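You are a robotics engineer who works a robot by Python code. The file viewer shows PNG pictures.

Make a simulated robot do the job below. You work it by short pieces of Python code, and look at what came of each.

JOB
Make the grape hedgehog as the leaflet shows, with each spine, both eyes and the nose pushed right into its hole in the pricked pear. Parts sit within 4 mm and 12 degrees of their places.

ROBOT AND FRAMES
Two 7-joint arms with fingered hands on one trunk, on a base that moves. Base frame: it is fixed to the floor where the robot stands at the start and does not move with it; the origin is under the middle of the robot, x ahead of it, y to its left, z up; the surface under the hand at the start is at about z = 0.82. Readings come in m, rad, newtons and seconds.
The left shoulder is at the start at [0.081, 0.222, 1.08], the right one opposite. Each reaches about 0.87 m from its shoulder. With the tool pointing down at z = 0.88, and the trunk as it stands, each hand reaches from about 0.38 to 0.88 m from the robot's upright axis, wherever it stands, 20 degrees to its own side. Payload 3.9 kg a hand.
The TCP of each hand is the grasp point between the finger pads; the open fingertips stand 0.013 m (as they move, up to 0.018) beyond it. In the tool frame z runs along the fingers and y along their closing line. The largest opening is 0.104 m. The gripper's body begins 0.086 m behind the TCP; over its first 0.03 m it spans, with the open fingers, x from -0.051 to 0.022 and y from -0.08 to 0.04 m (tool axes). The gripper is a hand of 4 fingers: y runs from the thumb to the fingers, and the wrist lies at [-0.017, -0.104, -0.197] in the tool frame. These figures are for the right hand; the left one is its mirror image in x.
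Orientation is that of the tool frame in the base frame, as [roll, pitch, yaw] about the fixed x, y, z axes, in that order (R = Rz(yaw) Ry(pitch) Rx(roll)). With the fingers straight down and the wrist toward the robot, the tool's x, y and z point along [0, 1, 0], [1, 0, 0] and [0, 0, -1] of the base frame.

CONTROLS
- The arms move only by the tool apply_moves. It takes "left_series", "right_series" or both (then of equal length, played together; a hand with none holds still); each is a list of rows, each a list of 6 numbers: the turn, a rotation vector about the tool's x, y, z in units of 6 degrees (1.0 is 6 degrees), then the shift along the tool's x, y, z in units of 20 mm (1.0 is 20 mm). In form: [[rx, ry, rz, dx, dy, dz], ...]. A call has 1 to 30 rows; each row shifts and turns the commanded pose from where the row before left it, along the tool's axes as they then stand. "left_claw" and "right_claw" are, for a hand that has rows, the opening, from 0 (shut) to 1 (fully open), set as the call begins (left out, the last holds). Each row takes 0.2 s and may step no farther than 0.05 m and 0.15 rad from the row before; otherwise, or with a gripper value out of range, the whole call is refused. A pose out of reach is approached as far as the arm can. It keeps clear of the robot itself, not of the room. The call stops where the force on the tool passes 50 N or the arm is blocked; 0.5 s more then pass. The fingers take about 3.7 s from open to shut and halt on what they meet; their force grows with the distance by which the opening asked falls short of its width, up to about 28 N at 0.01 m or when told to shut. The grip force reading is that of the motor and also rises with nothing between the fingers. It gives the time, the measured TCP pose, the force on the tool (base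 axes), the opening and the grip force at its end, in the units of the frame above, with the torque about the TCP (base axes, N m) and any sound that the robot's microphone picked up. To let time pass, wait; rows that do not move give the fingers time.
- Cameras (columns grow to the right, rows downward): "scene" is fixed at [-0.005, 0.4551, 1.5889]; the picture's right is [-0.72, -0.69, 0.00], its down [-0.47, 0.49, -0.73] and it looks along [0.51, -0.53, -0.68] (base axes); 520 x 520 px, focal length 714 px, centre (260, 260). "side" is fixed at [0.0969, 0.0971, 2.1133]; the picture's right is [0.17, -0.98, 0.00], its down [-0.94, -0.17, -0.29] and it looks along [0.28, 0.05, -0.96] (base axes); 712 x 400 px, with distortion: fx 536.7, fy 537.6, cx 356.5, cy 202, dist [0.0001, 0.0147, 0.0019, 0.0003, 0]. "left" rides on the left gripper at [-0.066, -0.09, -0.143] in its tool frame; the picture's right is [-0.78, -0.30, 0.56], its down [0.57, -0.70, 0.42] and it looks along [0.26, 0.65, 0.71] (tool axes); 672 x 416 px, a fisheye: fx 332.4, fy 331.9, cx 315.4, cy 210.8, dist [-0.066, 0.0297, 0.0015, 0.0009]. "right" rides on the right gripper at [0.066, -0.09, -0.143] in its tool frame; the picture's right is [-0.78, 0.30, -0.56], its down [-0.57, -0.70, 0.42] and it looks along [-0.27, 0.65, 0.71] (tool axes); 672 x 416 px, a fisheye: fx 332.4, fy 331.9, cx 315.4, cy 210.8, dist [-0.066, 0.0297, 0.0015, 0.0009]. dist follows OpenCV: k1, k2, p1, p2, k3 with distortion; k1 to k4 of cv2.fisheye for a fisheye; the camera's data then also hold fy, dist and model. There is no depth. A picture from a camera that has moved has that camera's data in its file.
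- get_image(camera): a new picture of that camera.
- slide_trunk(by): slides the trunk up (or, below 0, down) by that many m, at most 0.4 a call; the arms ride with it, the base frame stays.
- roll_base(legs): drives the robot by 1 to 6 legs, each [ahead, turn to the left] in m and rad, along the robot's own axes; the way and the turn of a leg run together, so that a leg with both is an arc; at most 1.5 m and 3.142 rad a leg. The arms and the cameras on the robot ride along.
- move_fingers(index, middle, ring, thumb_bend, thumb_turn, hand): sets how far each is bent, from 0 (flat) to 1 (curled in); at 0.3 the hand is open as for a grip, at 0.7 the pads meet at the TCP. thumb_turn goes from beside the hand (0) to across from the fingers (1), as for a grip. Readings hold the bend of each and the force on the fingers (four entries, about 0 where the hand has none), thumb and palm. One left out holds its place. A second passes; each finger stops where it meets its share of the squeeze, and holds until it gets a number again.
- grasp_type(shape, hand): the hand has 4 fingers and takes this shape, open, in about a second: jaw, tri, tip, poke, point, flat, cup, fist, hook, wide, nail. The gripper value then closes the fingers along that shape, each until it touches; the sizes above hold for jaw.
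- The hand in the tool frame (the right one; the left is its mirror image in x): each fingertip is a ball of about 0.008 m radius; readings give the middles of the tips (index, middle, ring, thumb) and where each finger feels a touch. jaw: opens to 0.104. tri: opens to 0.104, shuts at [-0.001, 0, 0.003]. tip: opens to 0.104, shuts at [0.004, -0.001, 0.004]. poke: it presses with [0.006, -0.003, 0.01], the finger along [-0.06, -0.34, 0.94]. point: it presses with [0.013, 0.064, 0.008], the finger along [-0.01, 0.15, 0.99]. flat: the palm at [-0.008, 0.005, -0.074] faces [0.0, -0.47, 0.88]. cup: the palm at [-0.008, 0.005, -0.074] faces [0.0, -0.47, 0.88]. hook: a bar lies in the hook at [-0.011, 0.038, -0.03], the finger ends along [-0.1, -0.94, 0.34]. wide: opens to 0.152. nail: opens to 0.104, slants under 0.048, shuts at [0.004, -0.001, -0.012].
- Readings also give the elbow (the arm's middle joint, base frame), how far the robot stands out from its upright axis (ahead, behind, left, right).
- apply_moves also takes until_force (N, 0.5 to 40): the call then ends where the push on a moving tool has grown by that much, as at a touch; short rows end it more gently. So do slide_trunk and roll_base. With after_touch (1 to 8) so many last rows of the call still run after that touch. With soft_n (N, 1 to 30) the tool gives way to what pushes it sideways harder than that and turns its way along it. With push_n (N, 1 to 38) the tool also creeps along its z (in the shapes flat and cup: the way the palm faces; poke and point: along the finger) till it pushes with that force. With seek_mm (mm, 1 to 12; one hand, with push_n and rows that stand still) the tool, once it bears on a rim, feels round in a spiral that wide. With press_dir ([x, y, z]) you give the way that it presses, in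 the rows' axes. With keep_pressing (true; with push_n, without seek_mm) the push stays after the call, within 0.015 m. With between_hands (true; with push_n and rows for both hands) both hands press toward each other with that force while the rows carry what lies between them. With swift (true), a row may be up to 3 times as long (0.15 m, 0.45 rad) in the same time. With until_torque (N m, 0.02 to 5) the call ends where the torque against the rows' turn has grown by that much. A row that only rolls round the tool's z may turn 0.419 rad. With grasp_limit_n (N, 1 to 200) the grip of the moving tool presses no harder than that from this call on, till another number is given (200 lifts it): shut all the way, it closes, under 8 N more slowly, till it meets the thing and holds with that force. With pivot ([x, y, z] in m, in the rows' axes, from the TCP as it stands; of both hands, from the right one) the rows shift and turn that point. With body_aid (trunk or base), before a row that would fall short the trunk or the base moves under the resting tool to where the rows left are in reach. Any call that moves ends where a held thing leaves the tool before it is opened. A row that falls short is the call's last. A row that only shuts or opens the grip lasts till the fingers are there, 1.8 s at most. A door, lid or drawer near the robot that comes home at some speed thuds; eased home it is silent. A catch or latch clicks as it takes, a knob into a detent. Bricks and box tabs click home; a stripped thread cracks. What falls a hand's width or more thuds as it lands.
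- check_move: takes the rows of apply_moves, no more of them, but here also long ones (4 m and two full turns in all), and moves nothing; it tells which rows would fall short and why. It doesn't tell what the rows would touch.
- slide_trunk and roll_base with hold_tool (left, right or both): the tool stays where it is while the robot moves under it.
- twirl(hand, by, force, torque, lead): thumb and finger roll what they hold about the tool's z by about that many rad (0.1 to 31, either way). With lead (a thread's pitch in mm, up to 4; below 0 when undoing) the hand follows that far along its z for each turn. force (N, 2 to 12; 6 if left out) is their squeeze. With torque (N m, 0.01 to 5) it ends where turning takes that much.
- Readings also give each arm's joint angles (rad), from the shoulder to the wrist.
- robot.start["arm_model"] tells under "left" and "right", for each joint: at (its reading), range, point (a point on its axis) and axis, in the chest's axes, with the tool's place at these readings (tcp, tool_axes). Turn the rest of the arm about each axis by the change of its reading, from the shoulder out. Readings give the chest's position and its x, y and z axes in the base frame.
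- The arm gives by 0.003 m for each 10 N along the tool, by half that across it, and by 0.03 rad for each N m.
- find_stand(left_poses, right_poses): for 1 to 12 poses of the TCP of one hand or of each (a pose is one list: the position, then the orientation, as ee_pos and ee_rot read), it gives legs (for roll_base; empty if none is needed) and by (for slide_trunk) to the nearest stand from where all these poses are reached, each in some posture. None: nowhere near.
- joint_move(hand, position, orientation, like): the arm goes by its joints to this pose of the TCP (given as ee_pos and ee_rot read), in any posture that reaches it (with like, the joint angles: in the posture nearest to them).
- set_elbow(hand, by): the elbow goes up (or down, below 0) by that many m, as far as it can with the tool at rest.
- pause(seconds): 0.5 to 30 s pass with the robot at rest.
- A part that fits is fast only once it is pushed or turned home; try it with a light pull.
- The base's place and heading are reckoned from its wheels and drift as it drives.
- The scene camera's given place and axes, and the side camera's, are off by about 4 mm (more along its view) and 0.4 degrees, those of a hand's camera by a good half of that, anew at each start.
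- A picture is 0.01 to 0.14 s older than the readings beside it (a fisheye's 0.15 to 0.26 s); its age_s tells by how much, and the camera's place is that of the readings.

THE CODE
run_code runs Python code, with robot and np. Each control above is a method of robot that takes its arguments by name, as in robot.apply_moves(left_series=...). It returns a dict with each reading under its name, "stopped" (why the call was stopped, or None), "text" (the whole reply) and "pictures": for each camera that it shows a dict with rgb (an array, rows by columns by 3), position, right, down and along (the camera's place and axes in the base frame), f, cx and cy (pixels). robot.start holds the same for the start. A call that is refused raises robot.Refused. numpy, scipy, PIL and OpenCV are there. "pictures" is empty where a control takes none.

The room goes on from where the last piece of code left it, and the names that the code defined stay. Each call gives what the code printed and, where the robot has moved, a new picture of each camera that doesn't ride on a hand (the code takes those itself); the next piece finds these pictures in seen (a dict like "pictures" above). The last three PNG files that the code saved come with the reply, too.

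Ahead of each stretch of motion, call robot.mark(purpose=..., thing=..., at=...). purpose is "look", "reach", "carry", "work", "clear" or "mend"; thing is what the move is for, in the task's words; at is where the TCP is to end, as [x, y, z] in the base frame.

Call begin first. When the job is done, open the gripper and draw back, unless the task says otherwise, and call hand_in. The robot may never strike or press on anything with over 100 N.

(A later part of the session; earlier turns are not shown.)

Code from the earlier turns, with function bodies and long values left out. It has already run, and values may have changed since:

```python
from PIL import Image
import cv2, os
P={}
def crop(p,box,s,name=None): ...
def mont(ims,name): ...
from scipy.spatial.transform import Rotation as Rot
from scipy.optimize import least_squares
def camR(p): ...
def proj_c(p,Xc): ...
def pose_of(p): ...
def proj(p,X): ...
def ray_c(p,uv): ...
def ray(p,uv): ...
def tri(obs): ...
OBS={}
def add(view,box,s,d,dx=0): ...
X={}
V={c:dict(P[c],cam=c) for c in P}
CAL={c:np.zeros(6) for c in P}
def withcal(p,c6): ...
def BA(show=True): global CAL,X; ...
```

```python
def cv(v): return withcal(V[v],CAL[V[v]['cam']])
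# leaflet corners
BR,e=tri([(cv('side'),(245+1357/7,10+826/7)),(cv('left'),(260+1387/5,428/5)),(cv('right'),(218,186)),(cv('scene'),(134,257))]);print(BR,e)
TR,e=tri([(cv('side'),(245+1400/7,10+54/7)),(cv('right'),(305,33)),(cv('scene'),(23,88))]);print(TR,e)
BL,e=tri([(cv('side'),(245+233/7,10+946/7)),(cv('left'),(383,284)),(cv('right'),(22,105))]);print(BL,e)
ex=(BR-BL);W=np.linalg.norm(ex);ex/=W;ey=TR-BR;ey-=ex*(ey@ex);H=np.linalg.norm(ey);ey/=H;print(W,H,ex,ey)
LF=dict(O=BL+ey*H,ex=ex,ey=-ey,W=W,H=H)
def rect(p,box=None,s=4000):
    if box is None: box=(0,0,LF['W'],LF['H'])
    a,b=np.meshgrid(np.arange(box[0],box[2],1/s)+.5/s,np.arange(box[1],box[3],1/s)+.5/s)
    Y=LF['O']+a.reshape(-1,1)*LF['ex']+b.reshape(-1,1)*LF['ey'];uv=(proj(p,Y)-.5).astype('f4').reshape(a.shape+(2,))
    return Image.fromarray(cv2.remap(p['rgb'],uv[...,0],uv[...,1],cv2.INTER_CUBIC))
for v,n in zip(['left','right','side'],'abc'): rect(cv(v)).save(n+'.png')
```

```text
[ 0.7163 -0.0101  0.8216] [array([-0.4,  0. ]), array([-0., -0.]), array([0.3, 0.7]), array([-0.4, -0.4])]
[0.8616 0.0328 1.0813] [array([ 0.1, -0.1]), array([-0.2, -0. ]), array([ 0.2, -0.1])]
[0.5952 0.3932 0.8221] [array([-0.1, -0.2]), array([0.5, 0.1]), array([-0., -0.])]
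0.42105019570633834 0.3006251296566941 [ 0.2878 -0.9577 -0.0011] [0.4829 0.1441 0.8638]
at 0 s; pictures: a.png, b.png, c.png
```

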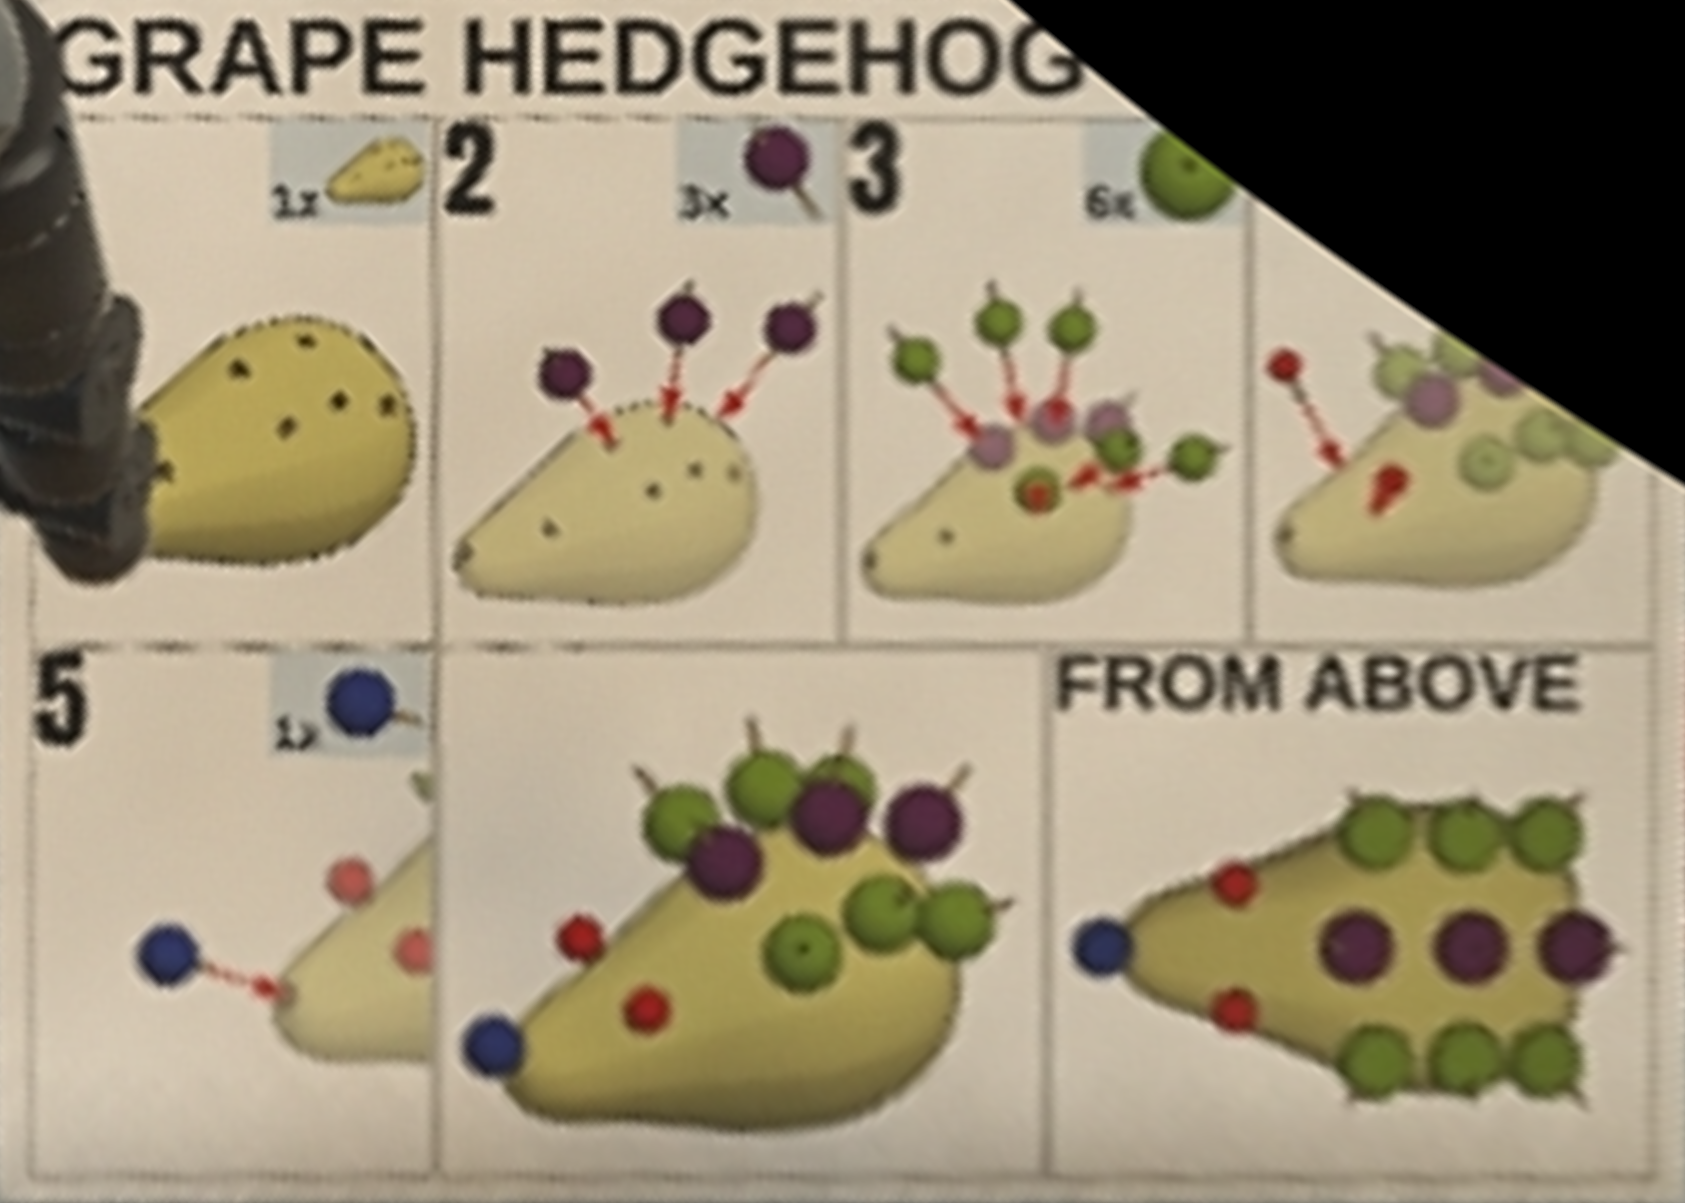

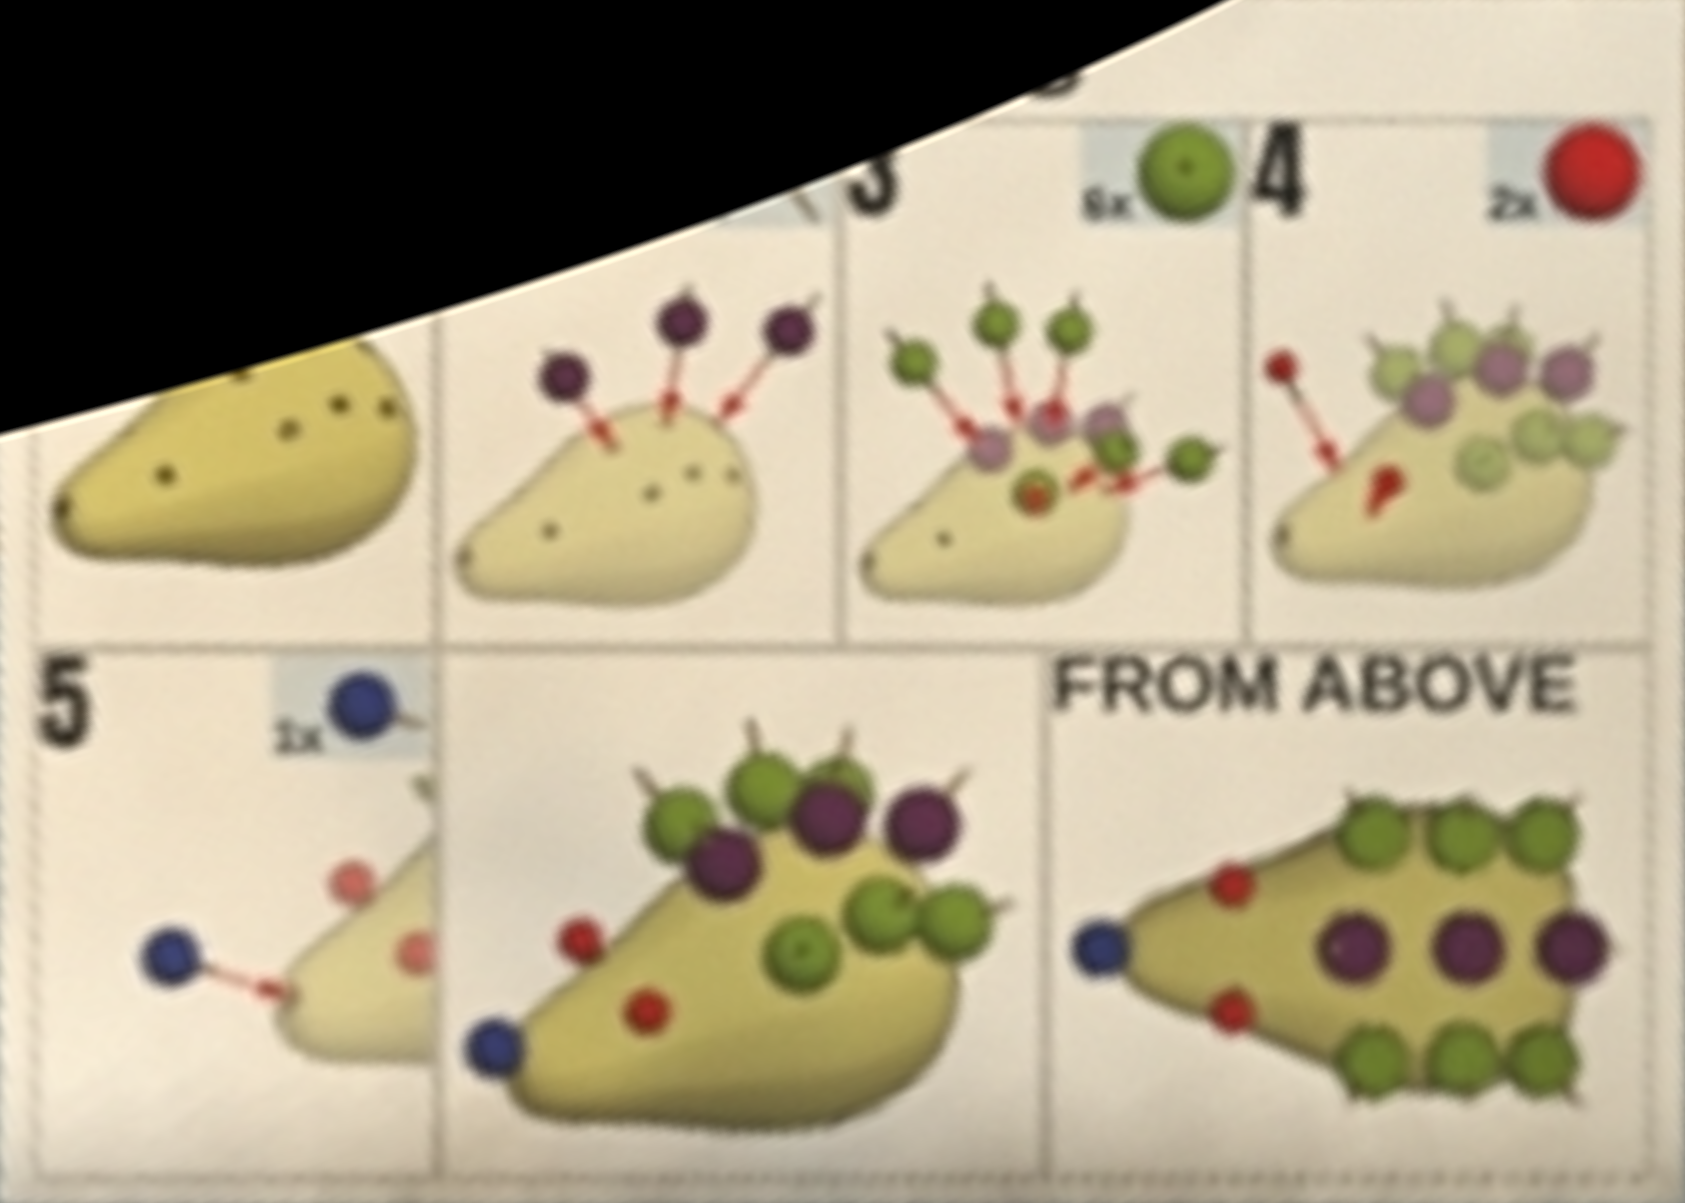

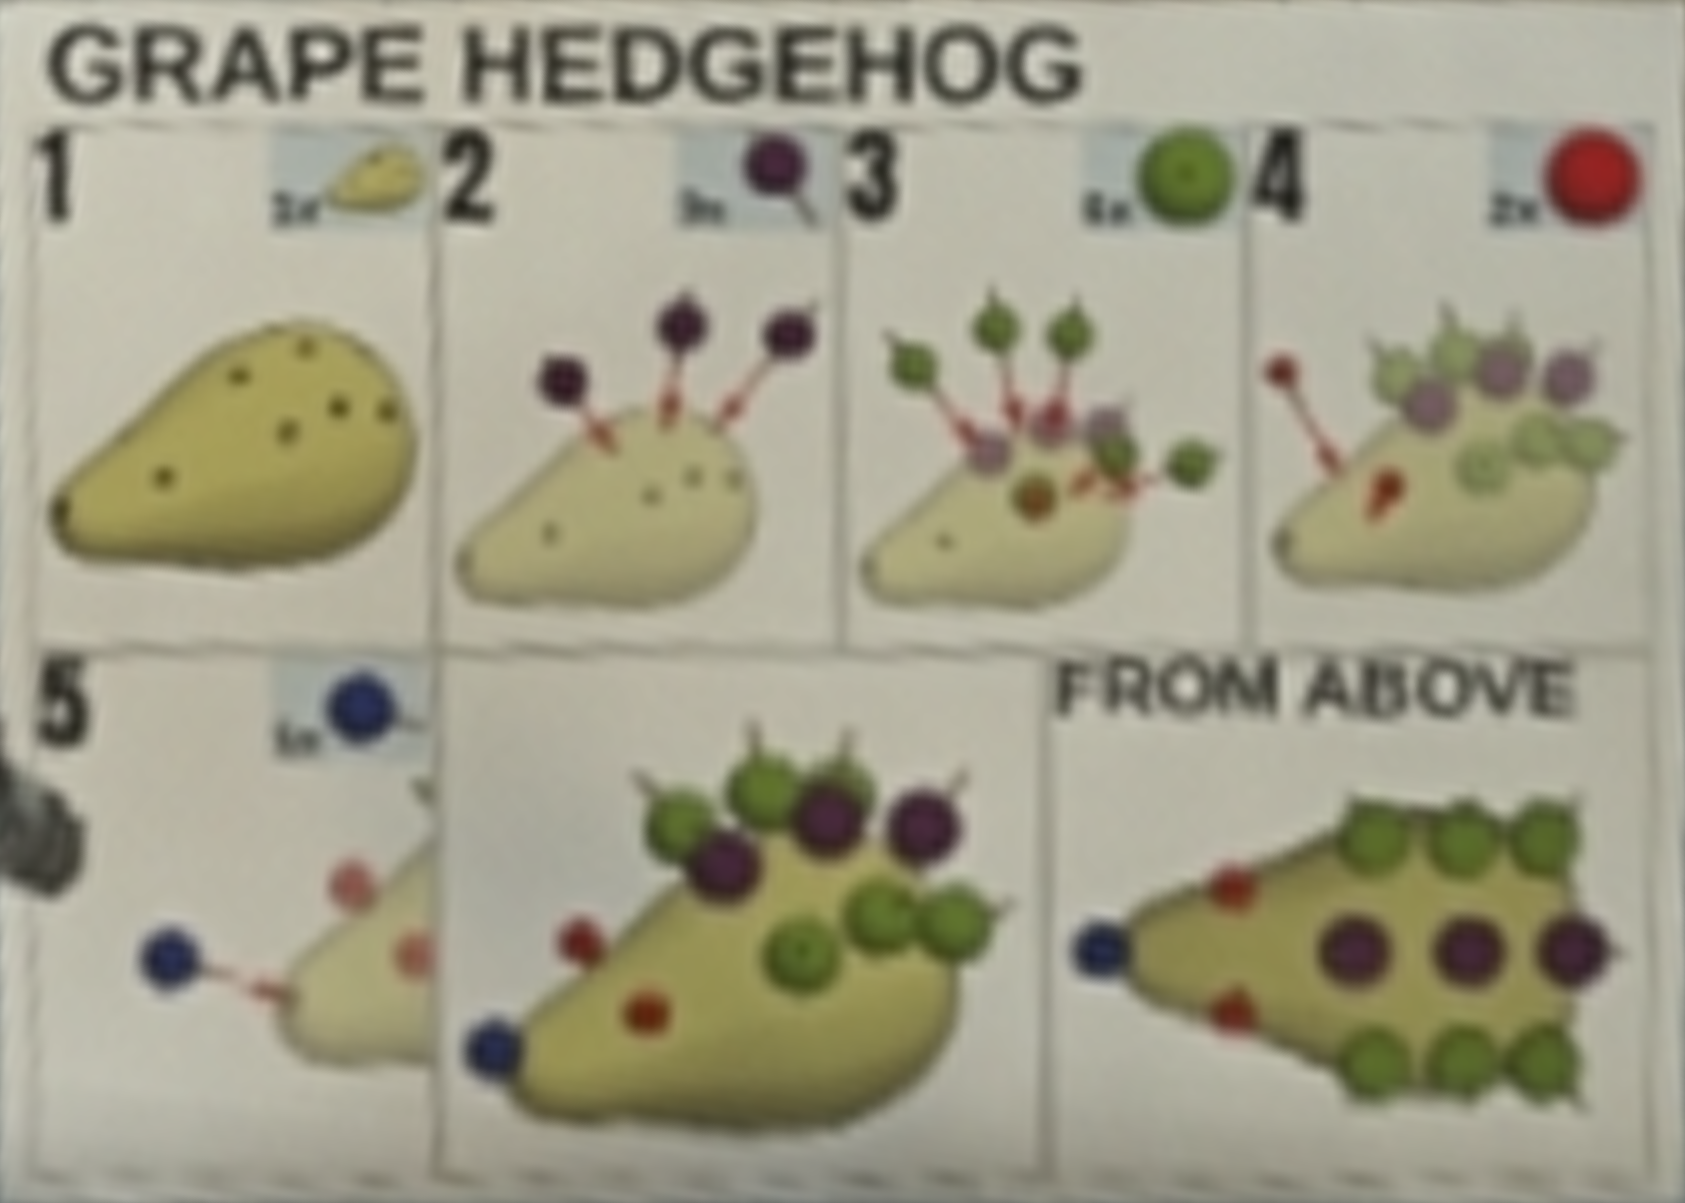

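```python
D={1:dict(h=dict(P1=(239,369),P2=(306,341),N1=(288,427),N2=(339,401),N3=(388,405),EN=(165,472),NO=(62,507))),
2:dict(h=dict(N1=(653,490),N2=(695,470),N3=(734,473),EN=(549,528),NO=(464,553),P1=(611,444),P2=(668,420)),x=dict(P1=(565,374),P2=(684,320),P3=(791,328))),
3:dict(s=dict(P1=(992,446),P2=(1053,420),P3=(1109,422)),x=dict(F1=(916,360),F2=(998,322),F3=(1072,328),N1=(1038,490),N2=(1118,449),N3=(1193,457)),h=dict(EN=(946,537),NO=(870,560))),
4:dict(s=dict(P1=(1429,402),P2=(1501,369),P3=(1567,373),N1=(1482,464),N2=(1538,437),N3=(1589,442),F1=(1397,372),F2=(1457,349)),x=dict(EF=(1281,367),EN=(1388,482)),h=dict(NO=(1283,537))),
5:dict(x=dict(NO=(167,954)),h=dict(NO=(286,994)),s=dict(EF=(350,881),EN=(416,951))),
6:dict(s=dict(P1=(725,863),P2=(830,817),P3=(924,823),F1=(681,823),F2=(765,789),F3=(838,793),N1=(802,953),N2=(883,914),N3=(956,920),EF=(580,938),EN=(647,1010),NO=(494,1046)),t=dict(F1=(636,767),F2=(751,719),F3=(850,729),P3=(969,766),N3=(1013,903),N1=(803,948),N2=(908,893))),
7:dict(s=dict(P1=(1357,946),P2=(1471,946),P3=(1575,946),F1=(1376,833),F2=(1465,835),F3=(1546,834),N1=(1376,1061),N2=(1465,1059),N3=(1546,1060),EF=(1236,885),EN=(1236,1011),NO=(1103,947)),t=dict(P3=(1629,947),F3=(1585,794),N3=(1585,1103),F1=(1352,792),N1=(1351,1103)))}
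HN=['P1','P2','P3','F1','F2','F3','N1','N2','N3','EF','EN','NO']
# pear frame: a = toward rump (picture right), b = far side, z up  (mm)
def pearR(phi): return np.array([[np.sin(phi),-np.cos(phi),0],[np.cos(phi),np.sin(phi),0],[0,0,1]]).T
def unpack(x):
    i=0;h={};ax={}
    for k in ['P1','P2','P3','NO']:
        a,z,t=x[i:i+3];i+=3;h[k]=np.array([a,0,z]);ax[k]=np.array([np.sin(t),0,np.cos(t)])
    for f,n in [('F1','N1'),('F2','N2'),('F3','N3'),('EF','EN')]:
        a,b,z,p,q=x[i:i+5];i+=5;d=np.array([p,q,1]);d/=np.linalg.norm(d)
        h[f]=np.array([a,b,z]);ax[f]=d;h[n]=h[f]*[1,-1,1];ax[n]=d*[1,-1,1]
    return h,ax,x[i:]
def fl(x):
    h,ax,y=unpack(x);az,el,dg,de,dn,dt,L,phi=y[:8];O=y[8:11];pan=y[11:].reshape(7,3);r=[]
    for j in D:
        if j<7: rt=np.array([np.cos(az),-np.sin(az),0]);fw=np.array([np.sin(az)*np.cos(el),np.cos(az)*np.cos(el),-np.sin(el)]);dw=np.cross(fw,rt)
        else: rt=np.array([1,0,0]);dw=np.array([0,-1,0])
        for t in D[j]:
            for k,uv in D[j][t].items():
                d0={'E':de}.get(k[0],dn if k=='NO' else dg);d={'h':0,'s':d0,'x':d0+L,'t':d0+dt}[t]
                Y=h[k]+d*ax[k];r+=list((pan[j-1,0]*np.array([Y@rt,Y@dw])+pan[j-1,1:]-uv)/(2.5 if t=='t' else 1.5 if t=='h' else 1))
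    for k in HN: r+=list((pearR(phi)@h[k]+O-X[k]*1000)/([.3,.3,.6] if k[0]!='E' and k!='NO' else [.6,.6,3]))
    r+=[h['P2'][0],h['P2'][2]]
    return np.array(r)
x0=np.r_[-23,-2,-.3,0,0,.2,21,-9,.7,-86,-25,-1, -20,23,-9,-.3,.6,-1,22,-7,.1,.6,15,23,-14,.6,.6,-58,12,-19,-.3,.5, .4,.8,9,6,7,20,30,.28,441,297,893, 3,306,341,2.5,668,420,2,1050,440,2.5,1500,390,4,600,800,4,830,840,3.8,1465,946]
s=least_squares(fl,x0);h,ax,y=unpack(s.x);print(y[:11],np.degrees(y[[0,1,7]]),np.sqrt((s.fun**2).mean()))
for k in HN: print(k,h[k].round(1),ax[k],'tilt',np.degrees(np.arccos(ax[k][2])).round(1),pearR(y[7])@h[k]+y[8:11]-X[k]*1000)
cov=np.linalg.inv(s.jac.T@s.jac);print(np.sqrt(np.diag(cov))[:43]);print(y[11:].reshape(7,3))
```

```text
[  0.5234   0.6661   9.7259   5.7898   8.3186  17.3261  34.4879   0.2806 441.0286 297.3685 894.0303] [29.99   38.1666 16.0769] 0.6041520738292603
P1 [-23.5   0.   -1.8] [-0.4414  0.      0.8973] tilt 26.2 [-0.0996 -0.0909  0.4471]
P2 [-0.  0.  0.] [0.1606 0.     0.987 ] tilt 9.2 [0.0262 0.1097 0.5245]
P3 [21.1  0.  -9.1] [0.7153 0.     0.6988] tilt 45.7 [0.1661 0.0135 0.1218]
F1 [-19.6  23.2  -9.4] [-0.3513  0.6238  0.6982] tilt 45.7 [ 0.0899 -0.19    0.0375]
F2 [-1.2 22.4 -7.8] [0.1123 0.6168 0.7791] tilt 38.8 [ 0.0612  0.088  -0.43  ]
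F3 [ 15.1  22.8 -15.3] [0.5568 0.6232 0.5492] tilt 56.7 [-0.1225  0.1761 -1.7396]
N1 [-19.6 -23.2  -9.4] [-0.3513 -0.6238  0.6982] tilt 45.7 [-0.0474  0.0298  0.4204]
N2 [ -1.2 -22.4  -7.8] [ 0.1123 -0.6168  0.7791] tilt 38.8 [-0.29   -0.1122  0.2948]
N3 [ 15.1 -22.8 -15.3] [ 0.5568 -0.6232  0.5492] tilt 56.7 [0.101  0.025  0.4877]
EF [-57.6  12.7 -19.6] [-0.1893  0.608   0.7711] tilt 39.6 [ 0.2327 -0.0599 -0.5145]
EN [-57.6 -12.7 -19.6] [-0.1893 -0.608   0.7711] tilt 39.6 [-0.1367 -0.1114  0.3832]
NO [-86.1   0.  -29.3] [-0.7901  0.      0.613 ] tilt 52.2 [ 0.3651 -0.0252 -3.9698]
[1.0291 1.0388 0.0109 1.     1.     0.0122 1.0319 1.0506 0.016  1.1067 1.0825 0.0101 1.0242 0.1466 1.0335 0.0143 0.0219 1.0237 0.1444 1.0322 0.0131 0.0189
 1.0245 0.1482 1.0423 0.0339 0.0312 1.0563 0.3689 1.1444 0.0135 0.0185 0.0023 0.004  0.3004 0.6484 0.4441 0.2636 0.3066 0.0033 0.2974 0.9787 1.037 ]
[[   3.2879  306.5905  341.296 ]
 [   2.7229  667.061   419.3218]
 [   2.4063 1050.0492  439.1662]
 [   2.8806 1497.2974  392.5024]
 [   4.0706  589.8868  793.4633]
 [   4.1197  823.873   850.5041]
 [   3.9127 1465.7101  946.9719]]
at 0 s; pictures: none, as the robot has not moved
```

```python
PR=pearR(y[7]);PO=y[8:11]/1000
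hp={k:h[k]/1000 for k in HN};axp=dict(ax)
HOLE={k:PR@hp[k]+PO for k in HN};AX={k:PR@axp[k] for k in HN}
DC={k:(.0057 if k[0]=='E' else .008 if k=='NO' else .0098) for k in HN};RAD={k:(.0055 if k[0]=='E' else .007 if k=='NO' else .0092) for k in HN}
AM=robot.start['arm_model'];ST=robot.start
def rotm(a,t):
    K=np.array([[0,-a[2],a[1]],[a[2],0,-a[0]],[-a[1],a[0],0]]);return np.eye(3)+np.sin(t)*K+(1-np.cos(t))*K@K
AMn={hd:{k:np.array(v,float) for k,v in AM[hd].items()} for hd in AM}
def FK(hd,q,chest=None):
    m=AMn[hd];R=np.eye(3);t=np.array(ST['chest position'] if chest is None else chest,float);pts=[];axs=[]
    for i in range(7):
        a=m['axis'][i]/np.linalg.norm(m['axis'][i]);p=m['point'][i];pts.append(R@p+t);axs.append(R@a)
        Q=rotm(a,q[i]-m['at'][i]);t=t+R@(p-Q@p);R=R@Q
    return R@m['tcp']+t,R@m['tool_axes'].T,np.array(pts),np.array(axs)
def IK(hd,p,R,q0,chest=None,n=60):
    q=np.array(q0,float);lo,hi=AMn[hd]['range'].T;mid=(lo+hi)/2;hw=(hi-lo)/2
    for it in range(n):
        t,Q,pts,axs=FK(hd,q,chest);e=np.r_[p-t,.3*Rot.from_matrix(R@Q.T).as_rotvec()]
        J=np.r_[np.cross(axs,t-pts).T,.3*axs.T];Ji=J.T@np.linalg.inv(J@J.T+1e-4*np.eye(6))
        g=-((q-mid)/hw)**7*.3*(it<n-8);dq=Ji@e+(np.eye(7)-Ji@J)@g;dq*=min(1,.3/np.abs(dq).max()+1e-9)
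        q=np.clip(q+dq,lo,hi)
    return q,np.linalg.norm(e),np.minimum(q-lo,hi-q).min(),pts
R0=np.array([[0,1,0],[1,0,0],[0,0,-1.]]).T
def align(a,b):
    v=np.cross(a,b);s=np.linalg.norm(v);return np.eye(3) if s<1e-9 else rotm(v/s,np.arctan2(s,a@b))
Z=np.array([0,0,1.])
def Rtool(axis,psi): return align(Z,axis)@rotm(Z,np.radians(psi))@R0
def clear(k,R,placed,shape):
    c=HOLE[k]+DC[k]*AX[k];d=RAD[k]+.008;o=.002
    tips=[[0,-d-o,0]]+([[0,d+o,0]] if shape=='tip' else [[s*.0095,np.sqrt(d*d-.0095**2)+o,0] for s in(1,-1)])
    return min([np.linalg.norm(c+R@np.array(t)-HOLE[j]-DC[j]*AX[j])-RAD[j]-.008 for t in tips for j in placed]+[.02])*1000
order=['P2','P1','P3','F2','F1','F3','N2','N1','N3','EF','EN','NO']
psis=list(range(-120,121,15))
print('psi     ',' '.join('%5d'%p for p in psis))
for i,k in enumerate(order):
    c=HOLE[k]+DC[k]*AX[k]
    for sh in['tip','tri']: print(k,sh,' ',' '.join('%5.1f'%clear(k,Rtool(AX[k],p),order[:i],sh) for p in psis))
    for hd in['left','right']:
        o=[IK(hd,c,Rtool(AX[k],p),ST[hd+'_joint angles'],n=40) for p in psis]
        print(k,hd.ljust(5),' '.join('%5.2f'%a[2] if a[1]<.002 else '    -' for a in o))
for k in['A0','B3','C0','C3']:
    for hd in['left','right']:
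        o=[IK(hd,X[k],Rtool(Z,p),ST[hd+'_joint angles'],n=40) for p in psis]
        print(k,hd.ljust(5),' '.join('%5.2f'%a[2] if a[1]<.002 else '    -' for a in o))
```

```text
psi       -120  -105   -90   -75   -60   -45   -30   -15     0    15    30    45    60    75    90   105   120
P2 tip    20.0  20.0  20.0  20.0  20.0  20.0  20.0  20.0  20.0  20.0  20.0  20.0  20.0  20.0  20.0  20.0  20.0
P2 tri    20.0  20.0  20.0  20.0  20.0  20.0  20.0  20.0  20.0  20.0  20.0  20.0  20.0  20.0  20.0  20.0  20.0
P2 left   0.32  0.42  0.43  0.33  0.23  0.13  0.05     -     -     -     -     -     -  0.04  0.14     -     -
P2 right     -     -     -     -     -  0.11  0.24  0.35  0.45  0.53  0.60  0.66  0.33     -     -     -     -
P1 tip     5.3   1.1  -2.3  -3.7  -2.6   0.5   4.7   9.1  13.6  17.7  14.2   9.8   5.3   1.1  -2.3  -3.7  -2.6
P1 tri    -2.1  -3.5  -2.4   0.6  -2.1  -3.5  -2.5   0.6   4.6   9.0  13.4   9.8   5.3   1.1  -2.3  -3.7  -2.6
P1 left   0.26  0.33  0.41  0.50  0.41  0.30  0.19  0.09  0.02     -     -     -     -  0.03  0.10  0.15  0.14
P1 right     -     -     -     -     -     -     -     -     -     -  0.03  0.12  0.05     -     -     -     -
P3 tip     5.0   0.8  -2.5  -3.9  -2.8   0.3   4.4   8.9  13.3  17.4  13.9   9.5   5.0   0.8  -2.5  -3.9  -2.8
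P3 tri     5.0   0.8  -2.5  -3.9  -2.8   0.3   4.4   8.9  13.3   9.4   5.0   0.9  -2.4  -3.8  -2.7   0.4  -2.3
P3 left   0.28  0.34  0.38  0.32  0.22  0.13  0.07  0.03  0.02  0.04  0.09  0.16  0.18  0.14  0.10  0.00     -
P3 right  0.33  0.40  0.47  0.53  0.59  0.65  0.71  0.77  0.73  0.61  0.61  0.81     -     -     -     -     -
F2 tip     3.9   6.8   8.5  11.7  10.1   7.4   6.5   2.1  -1.6  -3.6  -3.0  -0.2   3.9   6.8   8.5  11.7  10.1
F2 tri    -2.9  -0.1   3.9   7.0   8.6   7.4   6.5   2.1  -1.6  -3.6  -3.0  -0.2   3.9   6.8   8.5   7.6   6.5
F2 left      -  0.01  0.14  0.25  0.34  0.42  0.46  0.48  0.45  0.40  0.34  0.29  0.25  0.21  0.15  0.08  0.00
F2 right     -     -     -     -     -     -     -     -     -     -     -     -     -     -     -     -     -
F1 tip     1.2  -3.2  -7.2  -9.6  -8.6  -5.0  -0.7  -0.2  -2.5  -2.4   0.1   4.1   1.2  -3.2  -7.2  -9.6  -8.6
F1 tri    -7.2  -9.5  -8.4  -5.0  -7.1  -9.5  -8.5  -5.1  -2.5  -2.4   0.1   4.1   1.2  -3.2  -7.2  -9.6  -8.6
F1 left      -     -  0.06  0.19  0.30  0.40  0.48  0.53  0.56  0.56  0.52  0.43  0.33  0.26  0.20  0.15  0.07
F1 right     -     -     -     -     -     -     -     -     -     -     -     -     -     -     -     -     -
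F3 tip     0.7  -2.8  -7.1 -10.0  -9.5  -6.1  -1.8   2.8   2.0  -1.5  -3.2  -2.4   0.7  -2.8  -7.1 -10.0  -9.5
F3 tri    -3.0  -2.8  -7.1 -10.0  -9.5  -6.1  -1.8   2.8   2.0  -1.5  -3.2  -2.9  -7.1  -9.9  -9.4  -6.1  -7.0
F3 left      -     -  0.07  0.19  0.27  0.32  0.35  0.35  0.33  0.30  0.26  0.21  0.15  0.09  0.01     -     -
F3 right     -     -     -     -     -     -     -  0.18  0.35  0.42  0.34  0.02     -     -     -     -     -
N2 tip     5.9   7.2   9.7  12.3   8.9   6.9   4.6   0.4  -2.7  -3.7  -2.0   1.5   5.9   7.2   9.7  12.3   8.9
N2 tri     5.9   7.2   9.0   7.1   4.5   0.4  -2.6  -3.5  -1.8   0.5  -2.5  -3.5  -1.9   1.6   5.8   7.4   8.9
N2 left      -     -     -     -     -     -     -     -     -     -     -     -  0.05  0.12  0.18  0.17  0.09
N2 right  0.14  0.09  0.07  0.07  0.08  0.10  0.14  0.18  0.23  0.29  0.34  0.30  0.14  0.15  0.33  0.53     -
N1 tip    -0.0  -4.4  -8.2  -9.7  -7.7  -3.9   0.6   4.7   0.6  -2.2  -2.7  -0.7  -0.0  -4.4  -8.2  -9.7  -7.7
N1 tri    -8.1  -9.5  -7.6  -4.4  -8.0  -9.5  -7.7  -3.9  -2.5  -0.5   0.8  -1.9  -2.5  -4.4  -8.2  -9.7  -7.7
N1 left   0.09  0.08  0.05  0.02     -     -     -     -     -     -     -     -     -     -     -     -     -
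N1 right     -     -     -     -     -     -     -     -     -  0.01  0.11  0.20  0.28  0.34  0.24     -     -
N3 tip    -1.1  -5.5  -9.1 -10.1  -7.6  -3.5   1.0  -2.0  -3.3  -1.9   1.5   3.4  -1.1  -5.5  -9.1 -10.1  -7.6
N3 tri    -1.1  -5.5  -9.1 -10.1  -7.6  -3.5  -3.1  -1.7   1.4  -1.8  -3.1  -5.6  -9.1 -10.0  -7.5  -5.5  -9.0
N3 left      -     -     -     -     -     -     -     -  0.02  0.11  0.21  0.30  0.39  0.39  0.28  0.20  0.12
N3 right  0.59  0.56  0.54  0.50  0.47  0.42  0.38  0.32  0.27  0.21  0.08     -     -  0.01  0.07  0.12  0.13
EF tip     9.0   8.8  10.1   8.6   8.5   9.9  12.5  16.0  19.8  17.7  13.9  10.9   9.0   8.8  10.1   8.6   8.5
EF tri     9.5   8.8   9.6   9.2   9.6   9.9   8.8   9.3  11.1  14.0  13.9  10.9   9.0   8.8  10.1   8.6   8.5
EF left      -     -  0.08  0.20  0.31  0.41  0.49  0.55  0.54  0.49  0.45  0.40  0.29  0.22  0.18  0.14  0.08
EF right     -     -     -     -     -     -     -     -     -     -     -     -     -     -     -     -     -
EN tip    12.3  10.2   8.6   8.5   9.9   8.9   8.9  10.6   9.7   8.7   8.8  10.1  12.3  10.2   8.6   8.5   9.9
EN tri     8.8   9.6   9.7   9.2   9.8   8.8   9.2   8.9   9.2   9.8  11.0   9.4   8.8   9.4   8.6   8.5   9.9
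EN left   0.14  0.12  0.09  0.05     -     -     -     -     -     -     -     -     -     -     -  0.02  0.09
EN right     -     -     -     -     -     -     -     -     -     -  0.08  0.17  0.25  0.31  0.33     -     -
NO tip    13.2  12.4  13.0  14.9  13.2  12.4  13.0  14.9  17.8  20.0  18.2  15.3  13.2  12.4  13.0  14.9  13.2
NO tri    13.7  14.7  13.0  12.7  12.9  14.4  14.0  12.8  12.9  14.4  16.9  15.3  13.2  12.4  13.0  14.9  13.2
NO left   0.03  0.09  0.17  0.27  0.37  0.47  0.55  0.43  0.32  0.24  0.18  0.15  0.15  0.18  0.24  0.33  0.44
NO right     -     -     -     -     -     -     -     -     -     -     -     -     -     -     -     -     -
A0 left   0.41  0.49  0.58  0.52  0.42  0.32  0.26  0.21  0.19  0.19  0.20  0.24  0.31  0.32  0.16  0.04     -
A0 right     -     -     -     -  0.19  0.33  0.45  0.56  0.66  0.74  0.81  0.45     -     -     -     -     -
B3 left   0.51  0.60  0.58  0.47  0.38  0.31  0.27  0.26  0.26  0.28  0.34  0.38  0.34  0.19  0.12  0.05     -
B3 right  0.13  0.20  0.28  0.35  0.42  0.49  0.56  0.64  0.73  0.69  0.70  0.34     -     -     -     -     -
C0 left   0.43  0.34  0.24  0.14  0.05     -     -     -     -     -     -     -  0.01  0.07     -     -     -
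C0 right  0.07  0.13  0.21  0.29  0.37  0.45  0.52  0.60  0.68  0.77  0.73  0.73  0.38     -     -     -     -
C3 left   0.56  0.50  0.39  0.29  0.21  0.16  0.13  0.12  0.13  0.15  0.21  0.29  0.21  0.10  0.08  0.01     -
C3 right  0.23  0.28  0.33  0.39  0.44  0.49  0.55  0.61  0.54  0.50  0.50  0.47  0.00     -     -     -     -
at 0 s; pictures: none, as the robot has not moved
```

```python
import time
t0=time.time()
psis=list(range(-105,106,15))
for ch in [(0,0,1.077+.2),(0,0,1.077+.35)]:
  print(ch);print('psi     ',' '.join('%5d'%p for p in psis))
  for hd in['left','right']:
    for k in order+['A0','B3','C0','C3']:
        c=HOLE[k]+DC[k]*AX[k] if k in HOLE else X[k]
        o=[IK(hd,c,Rtool(AX.get(k,Z),p),ST[hd+'_joint angles'],ch,n=30) for p in psis]
        print(k,hd.ljust(5),' '.join('%5.2f'%a[2] if a[1]<.002 else '    -' for a in o))
print(time.time()-t0)
```

```text
(0, 0, 1.277)
psi       -105   -90   -75   -60   -45   -30   -15     0    15    30    45    60    75    90   105
P2 left   0.51  0.55  0.46  0.38  0.31  0.26  0.23  0.23  0.24  0.27  0.25  0.07     -     -     -
P1 left   0.38  0.45  0.53  0.62  0.58  0.48  0.38  0.31  0.27  0.25  0.24  0.25  0.26  0.29  0.27
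P3 left   0.42  0.46  0.49  0.45  0.40  0.38  0.31  0.19  0.06  0.01  0.07  0.11  0.06     -     -
F2 left   0.05  0.21  0.33  0.43  0.51  0.55  0.57  0.55  0.50  0.43  0.36  0.31  0.27  0.24  0.19
F1 left      -     -  0.17  0.32  0.44  0.52  0.59  0.61  0.61  0.58  0.52  0.45  0.38  0.32  0.27
F3 left      -  0.14  0.28  0.36  0.40  0.42  0.41  0.37  0.32  0.28  0.23  0.18  0.11  0.00     -
N2 left   0.14  0.13  0.14  0.16  0.21  0.27  0.35  0.37  0.41  0.50  0.52  0.54  0.56  0.52  0.39
N1 left   0.36  0.38  0.39  0.39  0.37  0.35  0.33  0.34  0.35  0.32  0.19  0.37  0.36  0.32  0.28
N3 left   0.22  0.21  0.22  0.26  0.32  0.40  0.49  0.58  0.61  0.51  0.44  0.39  0.34  0.29  0.23
EF left      -  0.08  0.23  0.36  0.47  0.55  0.60  0.62  0.61  0.56  0.50  0.42  0.35  0.30  0.26
EN left   0.37  0.38  0.38  0.37  0.36  0.34  0.35  0.38  0.40  0.28  0.23  0.44  0.44  0.41  0.39
NO left   0.00  0.07  0.17  0.28  0.40  0.53  0.66  0.70  0.64  0.55  0.50  0.47  0.47  0.49  0.53
A0 left   0.57  0.69  0.78  0.68  0.60  0.56  0.54  0.55  0.57  0.53  0.35  0.19  0.06     -     -
B3 left   0.71  0.83  0.73  0.66  0.62  0.60  0.61  0.64  0.51  0.34  0.19  0.07     -     -     -
C0 left   0.57  0.49  0.41  0.34  0.30  0.28  0.28  0.30  0.33  0.37  0.21  0.03     -     -     -
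C3 left   0.74  0.65  0.57  0.51  0.49  0.48  0.50  0.53  0.42  0.25  0.09     -     -     -     -
P2 right     -     -     -     -     -     -  0.10  0.20  0.29  0.37  0.43  0.37     -     -     -
P1 right     -     -     -     -     -     -     -     -     -     -     -     -     -     -     -
P3 right  0.06  0.22  0.32  0.40  0.47  0.53  0.54  0.33  0.28  0.52  0.66  0.59  0.50  0.40  0.28
F2 right     -     -     -     -     -     -     -     -     -     -     -     -     -     -     -
F1 right     -     -     -     -     -     -     -     -     -     -     -     -     -     -     -
F3 right     -     -     -     -     -     -     -     -     -     -     -     -     -     -     -
N2 right     -     -     -     -     -     -     -     -     -     -  0.00     -     -     -  0.08
N1 right     -     -     -     -     -     -     -     -     -     -     -     -  0.02  0.05     -
N3 right  0.37  0.31  0.24  0.16  0.10  0.04  0.00     -     -     -     -     -     -     -     -
EF right     -     -     -     -     -     -     -     -     -     -     -     -     -     -     -
EN right     -     -     -     -     -     -     -     -     -     -     -     -     -  0.03     -
NO right     -     -     -     -     -     -     -     -     -     -     -     -     -     -     -
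A0 right     -     -     -     -     -  0.16  0.29  0.39  0.49  0.57  0.54     -     -     -     -
B3 right  0.24  0.31  0.39  0.47  0.56  0.67  0.59  0.49  0.43  0.49  0.59     -     -     -     -
C0 right     -     -  0.08  0.16  0.24  0.32  0.40  0.48  0.53  0.46  0.50  0.64     -     -     -
C3 right  0.29  0.34  0.39  0.45  0.53  0.62  0.55  0.43  0.34  0.36  0.55  0.45     -     -     -
(0, 0, 1.427)
psi       -105   -90   -75   -60   -45   -30   -15     0    15    30    45    60    75    90   105
P2 left   0.61  0.72  0.82  0.74  0.68  0.65  0.65  0.67  0.70  0.74  0.61  0.44  0.29  0.19  0.11
P1 left   0.38  0.45  0.55  0.68  0.83  0.87  0.82  0.74  0.70  0.68  0.68  0.68  0.69  0.59  0.43
P3 left   0.51  0.59  0.65  0.68  0.69  0.66  0.59  0.49  0.39  0.29  0.22  0.16  0.10  0.07     -
F2 left      -     -     -  0.49  0.61  0.68  0.72  0.71  0.65  0.56  0.45  0.35  0.26  0.18  0.24
F1 left      -     -     -     -     -  0.58  0.69  0.75  0.76  0.72  0.64  0.55  0.46  0.37  0.28
F3 left      -     -     -     -  0.53  0.55  0.54  0.49  0.42  0.34  0.27  0.33     -     -     -
N2 left   0.55  0.56  0.59  0.65  0.61  0.57  0.35  0.13     -  0.67  0.61  0.53  0.43  0.34  0.25
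N1 left   0.46  0.52  0.59  0.68  0.97  0.88  0.73  0.63  0.58  0.33  0.10     -     -  0.30  0.31
N3 left   0.70  0.70  0.73  0.80  0.89  0.92  0.93  0.85  0.70  0.56  0.45  0.35  0.28  0.11     -
EF left      -     -     -     -  0.51  0.64  0.73  0.78  0.77  0.72  0.63  0.52  0.42  0.33  0.25
EN left   0.65  0.68  0.73  0.72  0.90  0.81  0.67  0.61  0.46  0.22  0.00     -  0.37  0.35  0.34
NO left      -     -     -     -     -     -  0.61  0.75  0.73  0.72  0.72  0.74  0.79  0.82  0.69
A0 left   0.71  0.85  0.96  1.00  1.01  0.98  0.92  0.90  0.88  0.86  0.71  0.56  0.44  0.35  0.29
B3 left   0.71  0.79  0.85  0.87  0.85  0.81  0.79  0.76  0.71  0.64  0.55  0.46  0.36  0.25  0.18
C0 left   0.77  0.91  0.84  0.77  0.74  0.74  0.77  0.80  0.83  0.79  0.61  0.45  0.32  0.23  0.15
C3 left   0.79  0.84  0.88  0.89  0.86  0.83  0.80  0.77  0.72  0.64  0.49  0.38  0.29  0.24  0.19
P2 right     -     -     -     -     -     -     -     -     -  0.09  0.15     -     -     -     -
P1 right     -     -     -     -     -     -     -     -     -     -     -     -     -     -     -
P3 right     -     -     -  0.00  0.17  0.25  0.30  0.28  0.35  0.27  0.11     -     -     -     -
F2 right     -     -     -     -     -     -     -     -     -     -     -     -     -     -     -
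F1 right     -     -     -     -     -     -     -     -     -     -     -     -     -     -     -
F3 right     -     -     -     -     -     -     -     -     -     -     -     -     -     -     -
N2 right     -     -     -     -     -     -     -     -     -     -     -     -     -     -     -
N1 right     -     -     -     -     -     -     -     -     -     -     -     -     -     -     -
N3 right  0.11  0.04     -     -     -     -     -     -     -     -     -     -     -     -     -
EF right     -     -     -     -     -     -     -     -     -     -     -     -     -     -     -
EN right     -     -     -     -     -     -     -     -     -     -     -     -     -     -     -
NO right     -     -     -     -     -     -     -     -     -     -     -     -     -     -     -
A0 right     -     -     -     -     -     -     -     -  0.11  0.21     -     -     -     -     -
B3 right     -     -     -  0.17  0.31  0.41  0.49  0.39  0.26  0.28  0.65     -     -     -     -
C0 right     -     -     -     -     -  0.05  0.15  0.23  0.30  0.27  0.29  0.48     -     -     -
C3 right     -  0.08  0.25  0.34  0.42  0.48  0.43  0.30  0.13  0.10  0.33  0.46     -     -     -
6.1340858936309814
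at 0 s; pictures: none, as the robot has not moved
```

```python
for nm,a,b in [('sill corner',(547,141),(261,145)),('table near right',(566,248),(399,229)),('table far right',(522,38),(106,138))]:
    Y,e=tri([(cv('side'),a),(cv('scene'),b)]);print(nm,Y,e,'a-coord',(Y-PO)@PR[:,0])
print('elbow a',(np.array(ST['right_elbow'])-PO)@PR[:,0])
def onz(p,uv,z):
    t,d=ray(p,uv);return t+d[0]*(z-t[2])/d[0,2]
for uv in [(584,146),(620,215)]:
    Y=onz(cv('side'),uv,.95);print(Y,(Y-PO)@PR[:,0])
crop(P['side'],(440,0,712,400),3,'a.png');crop(P['scene'],(220,0,520,260),3,'b.png')
print(ST['text'][:300]); print(ST['left_ee_pos'],ST['left_ee_rot'])
```

```text
sill corner [ 0.6759 -0.2599  0.9312] [array([0.1, 0.1]), array([-0.2, -0.1])] a-coord 0.600476169841475
table near right [ 0.4544 -0.3608  0.8194] [array([0.1, 0.4]), array([-0.6, -0.2])] a-coord 0.6360903395438093
table far right [ 1.0421 -0.2036  0.804 ] [array([-0.6, -1. ]), array([1.6, 0.4])] a-coord 0.6478152350732167
elbow a 0.6252345151601711
[ 0.6696 -0.3398  0.95  ] 0.6756079254390815
[ 0.5162 -0.4283  0.95  ] 0.7181433157146181
time_s: 0.0
left_ee_pos: [0.4914, 0.3558, 1.0997]
left_ee_rot: [-3.141, 0.0, 1.57]
left_force: [-0.9, 0.6, 0.4]
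left_wrist_torque: [0.02, -0.01, 0.03]
left_grip_width: 0.1038
left_finger_force: 0.0
left_shape: jaw
left_bend: [0.3, 0.3, 0.3, 0.3, 0.98]
left_finger forces: [0.0, 0.0, 0.1, 0.0, 0.0, 0.
[0.4914, 0.3558, 1.0997] [-3.141, 0.0, 1.57]
at 0 s; pictures: a.png, b.png
```

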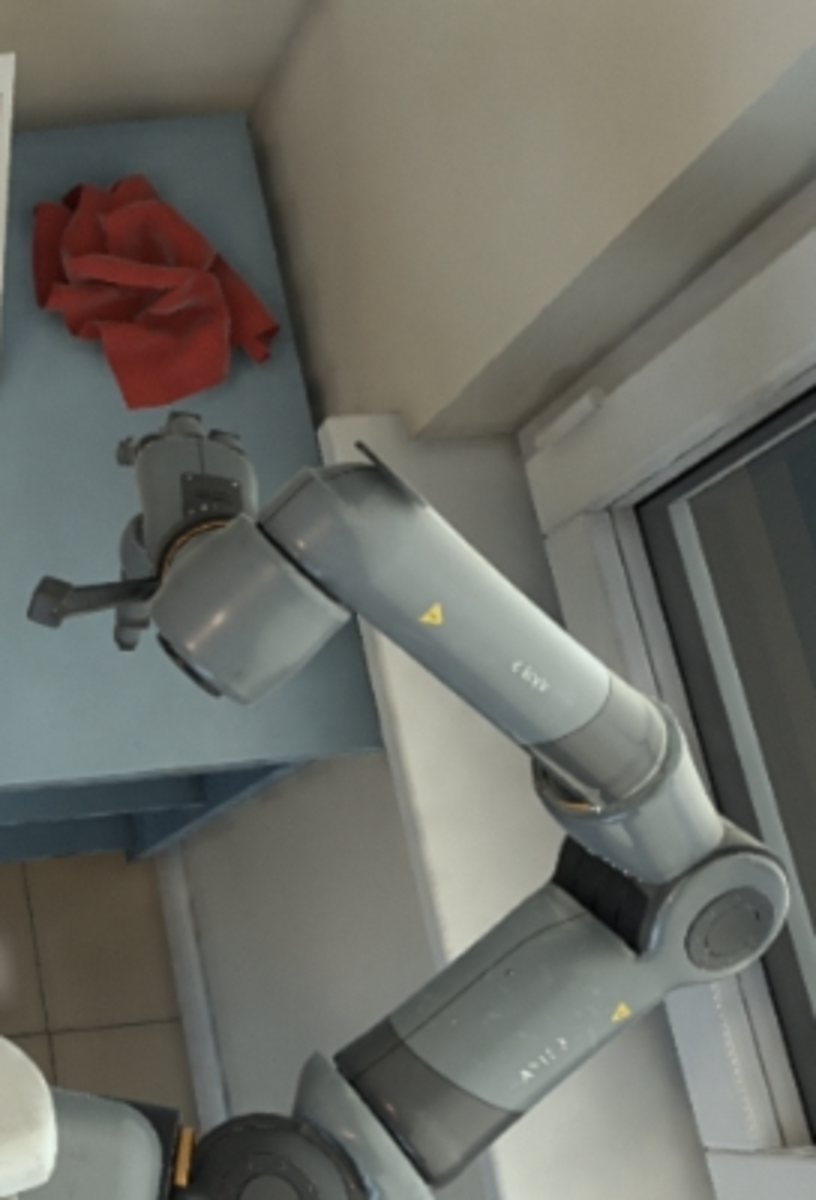

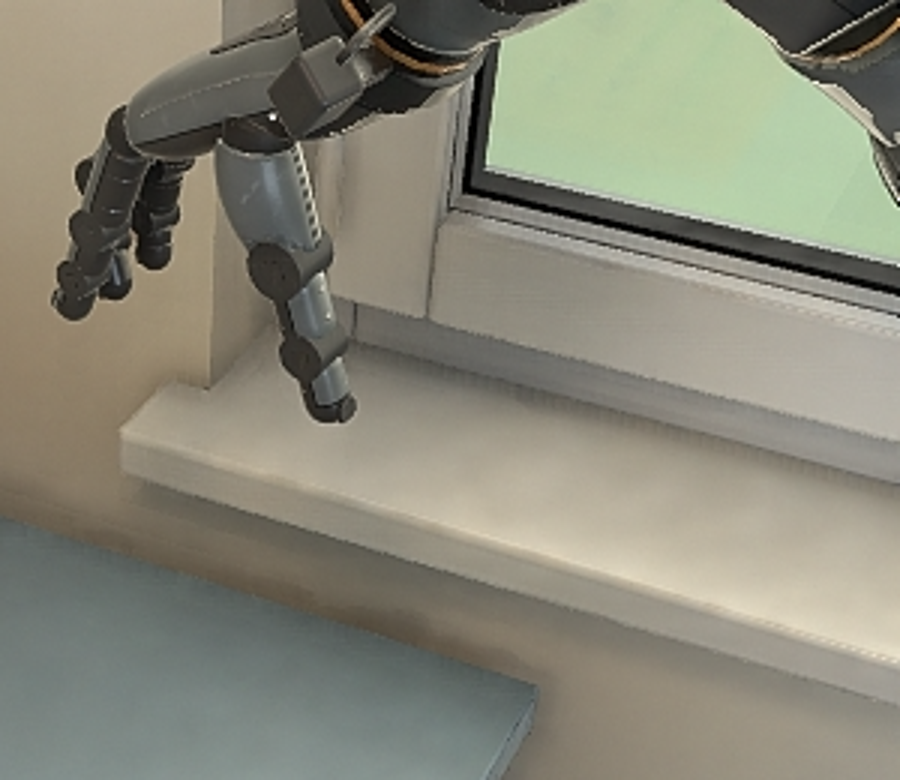

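```python
robot.mark(purpose='reach',thing='purple grape spine',at=[float(v) for v in X['A0']])
r=robot.slide_trunk(by=0.28,hold_tool='left');print(r['text'])
r=robot.grasp_type(shape='tri',hand='left');print(r['text'])
LAST=r
nv=0
def snap(c='left',save=None):
    global nv,LAST
    r=robot.get_image(camera=c);p=dict(r['pictures'][c],cam=c);nv+=1;n='%s%d'%(c[:2],nv)
    if 'left_ee_pos' in r: LAST=r
    p['ee']=np.array(LAST['left_ee_pos']);p['eR']=Rot.from_euler('xyz',LAST['left_ee_rot']).as_matrix();p['tips']=np.array(LAST['left_fingertips']);V[n]=p
    if save: crop(p,(0,0,p['rgb'].shape[1],p['rgb'].shape[0]),2,save)
    return n
print(snap('left','a.png'))
```

```text
time_s: 4.5
left_ee_pos: [0.491, 0.3551, 1.1002]
left_ee_rot: [-3.139, 0.0, 1.57]
left_force: [-0.4, -0.2, -0.1]
left_wrist_torque: [-0.02, -0.03, 0.02]
left_grip_width: 0.1038
left_finger_force: 0.0
left_shape: jaw
left_bend: [0.3, 0.3, 0.3, 0.3, 0.98]
left_finger forces: [0.0, 0.0, 0.0, 0.0, 0.0, 0.0]
left_fingertips: [[-0.0117, 0.0591, 0.0029], [0.0114, 0.0603, 0.0043], [0.0347, 0.0602, 0.0], [-0.0003, -0.06, 0.0009]]
left_joint angles: [-0.124, 0.89, 0.068, 2.278, 0.689, -1.358, 0.469]
left_elbow: [0.0673, 0.4503, 1.1773]
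right_ee_pos: [0.4633, -0.0853, 1.4358]
right_ee_rot: [-3.14, 0.0, 1.571]
right_force: [-0.2, 0.0, 0.1]
right_wrist_torque: [-0.02, -0.05, -0.03]
right_grip_width: 0.1038
right_finger_force: 0.0
right_shape: jaw
right_bend: [0.3, 0.3, 0.3, 0.3, 0.98]
right_finger forces: [0.0, 0.0, 0.0, 0.0, 0.0, 0.1]
right_fingertips: [[0.0121, 0.0592, 0.0027], [-0.011, 0.0597, 0.0036], [-0.0344, 0.0597, -0.0006], [0.0, -0.0602, 0.0006]]
right_joint angles: [1.621, 1.119, -0.688, 1.843, -1.716, 1.873, -2.129]
right_elbow: [0.2981, -0.3941, 1.4687]
trunk travel left (down, up): [-0.81, 0.13]
robot x, y, heading: [0.0019, 0.003, 0.001]
stands out: [0.569, 0.235, 0.529, 0.472]
chest position: [0.0003, -0.0009, 1.3555]
chest axes: [[1.0, 0.0, 0.0], [0.0, 1.0, -0.0001], [0.0, 0.0001, 1.0]]
time_s: 5.4
left_ee_pos: [0.4922, 0.3563, 1.1013]
left_ee_rot: [-3.141, 0.0, 1.57]
left_force: [-0.4, 0.4, 1.0]
left_wrist_torque: [0.01, 0.02, 0.03]
left_grip_width: 0.1039
left_finger_force: 0.0
left_shape: tri
left_bend: [0.3, 0.3, 0.93, 0.3, 0.98]
left_finger forces: [0.0, 0.1, 0.0, 0.0, 0.0, 0.0]
left_fingertips: [[-0.0117, 0.0591, 0.0029], [0.0114, 0.0603, 0.0043], [0.0301, -0.0066, -0.0508], [-0.0003, -0.06, 0.0009]]
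left_joint angles: [-0.124, 0.89, 0.07, 2.279, 0.691, -1.36, 0.471]
left_elbow: [0.0673, 0.4503, 1.1773]
right_ee_pos: [0.4634, -0.0852, 1.4361]
right_ee_rot: [-3.14, 0.0, 1.571]
right_force: [0.2, 0.0, -0.5]
right_wrist_torque: [0.01, 0.01, 0.0]
right_grip_width: 0.1038
right_finger_force: 0.0
right_shape: jaw
right_bend: [0.3, 0.3, 0.3, 0.3, 0.98]
right_finger forces: [0.0, 0.0, 0.1, 0.1, 0.1, 0.1]
right_fingertips: [[0.0121, 0.0592, 0.0027], [-0.011, 0.0597, 0.0036], [-0.0344, 0.0597, -0.0006], [0.0, -0.0602, 0.0006]]
right_joint angles: [1.623, 1.119, -0.688, 1.841, -1.714, 1.873, -2.129]
right_elbow: [0.2984, -0.3931, 1.4691]
trunk travel left (down, up): [-0.81, 0.13]
robot x, y, heading: [0.0019, 0.003, 0.001]
stands out: [0.569, 0.235, 0.529, 0.472]
chest position: [0.0005, -0.0009, 1.3555]
chest axes: [[1.0, 0.0, -0.0002], [0.0, 1.0, -0.0001], [0.0002, 0.0001, 1.0]]
le1
at 5 s; pictures: scene, side, a.png
```

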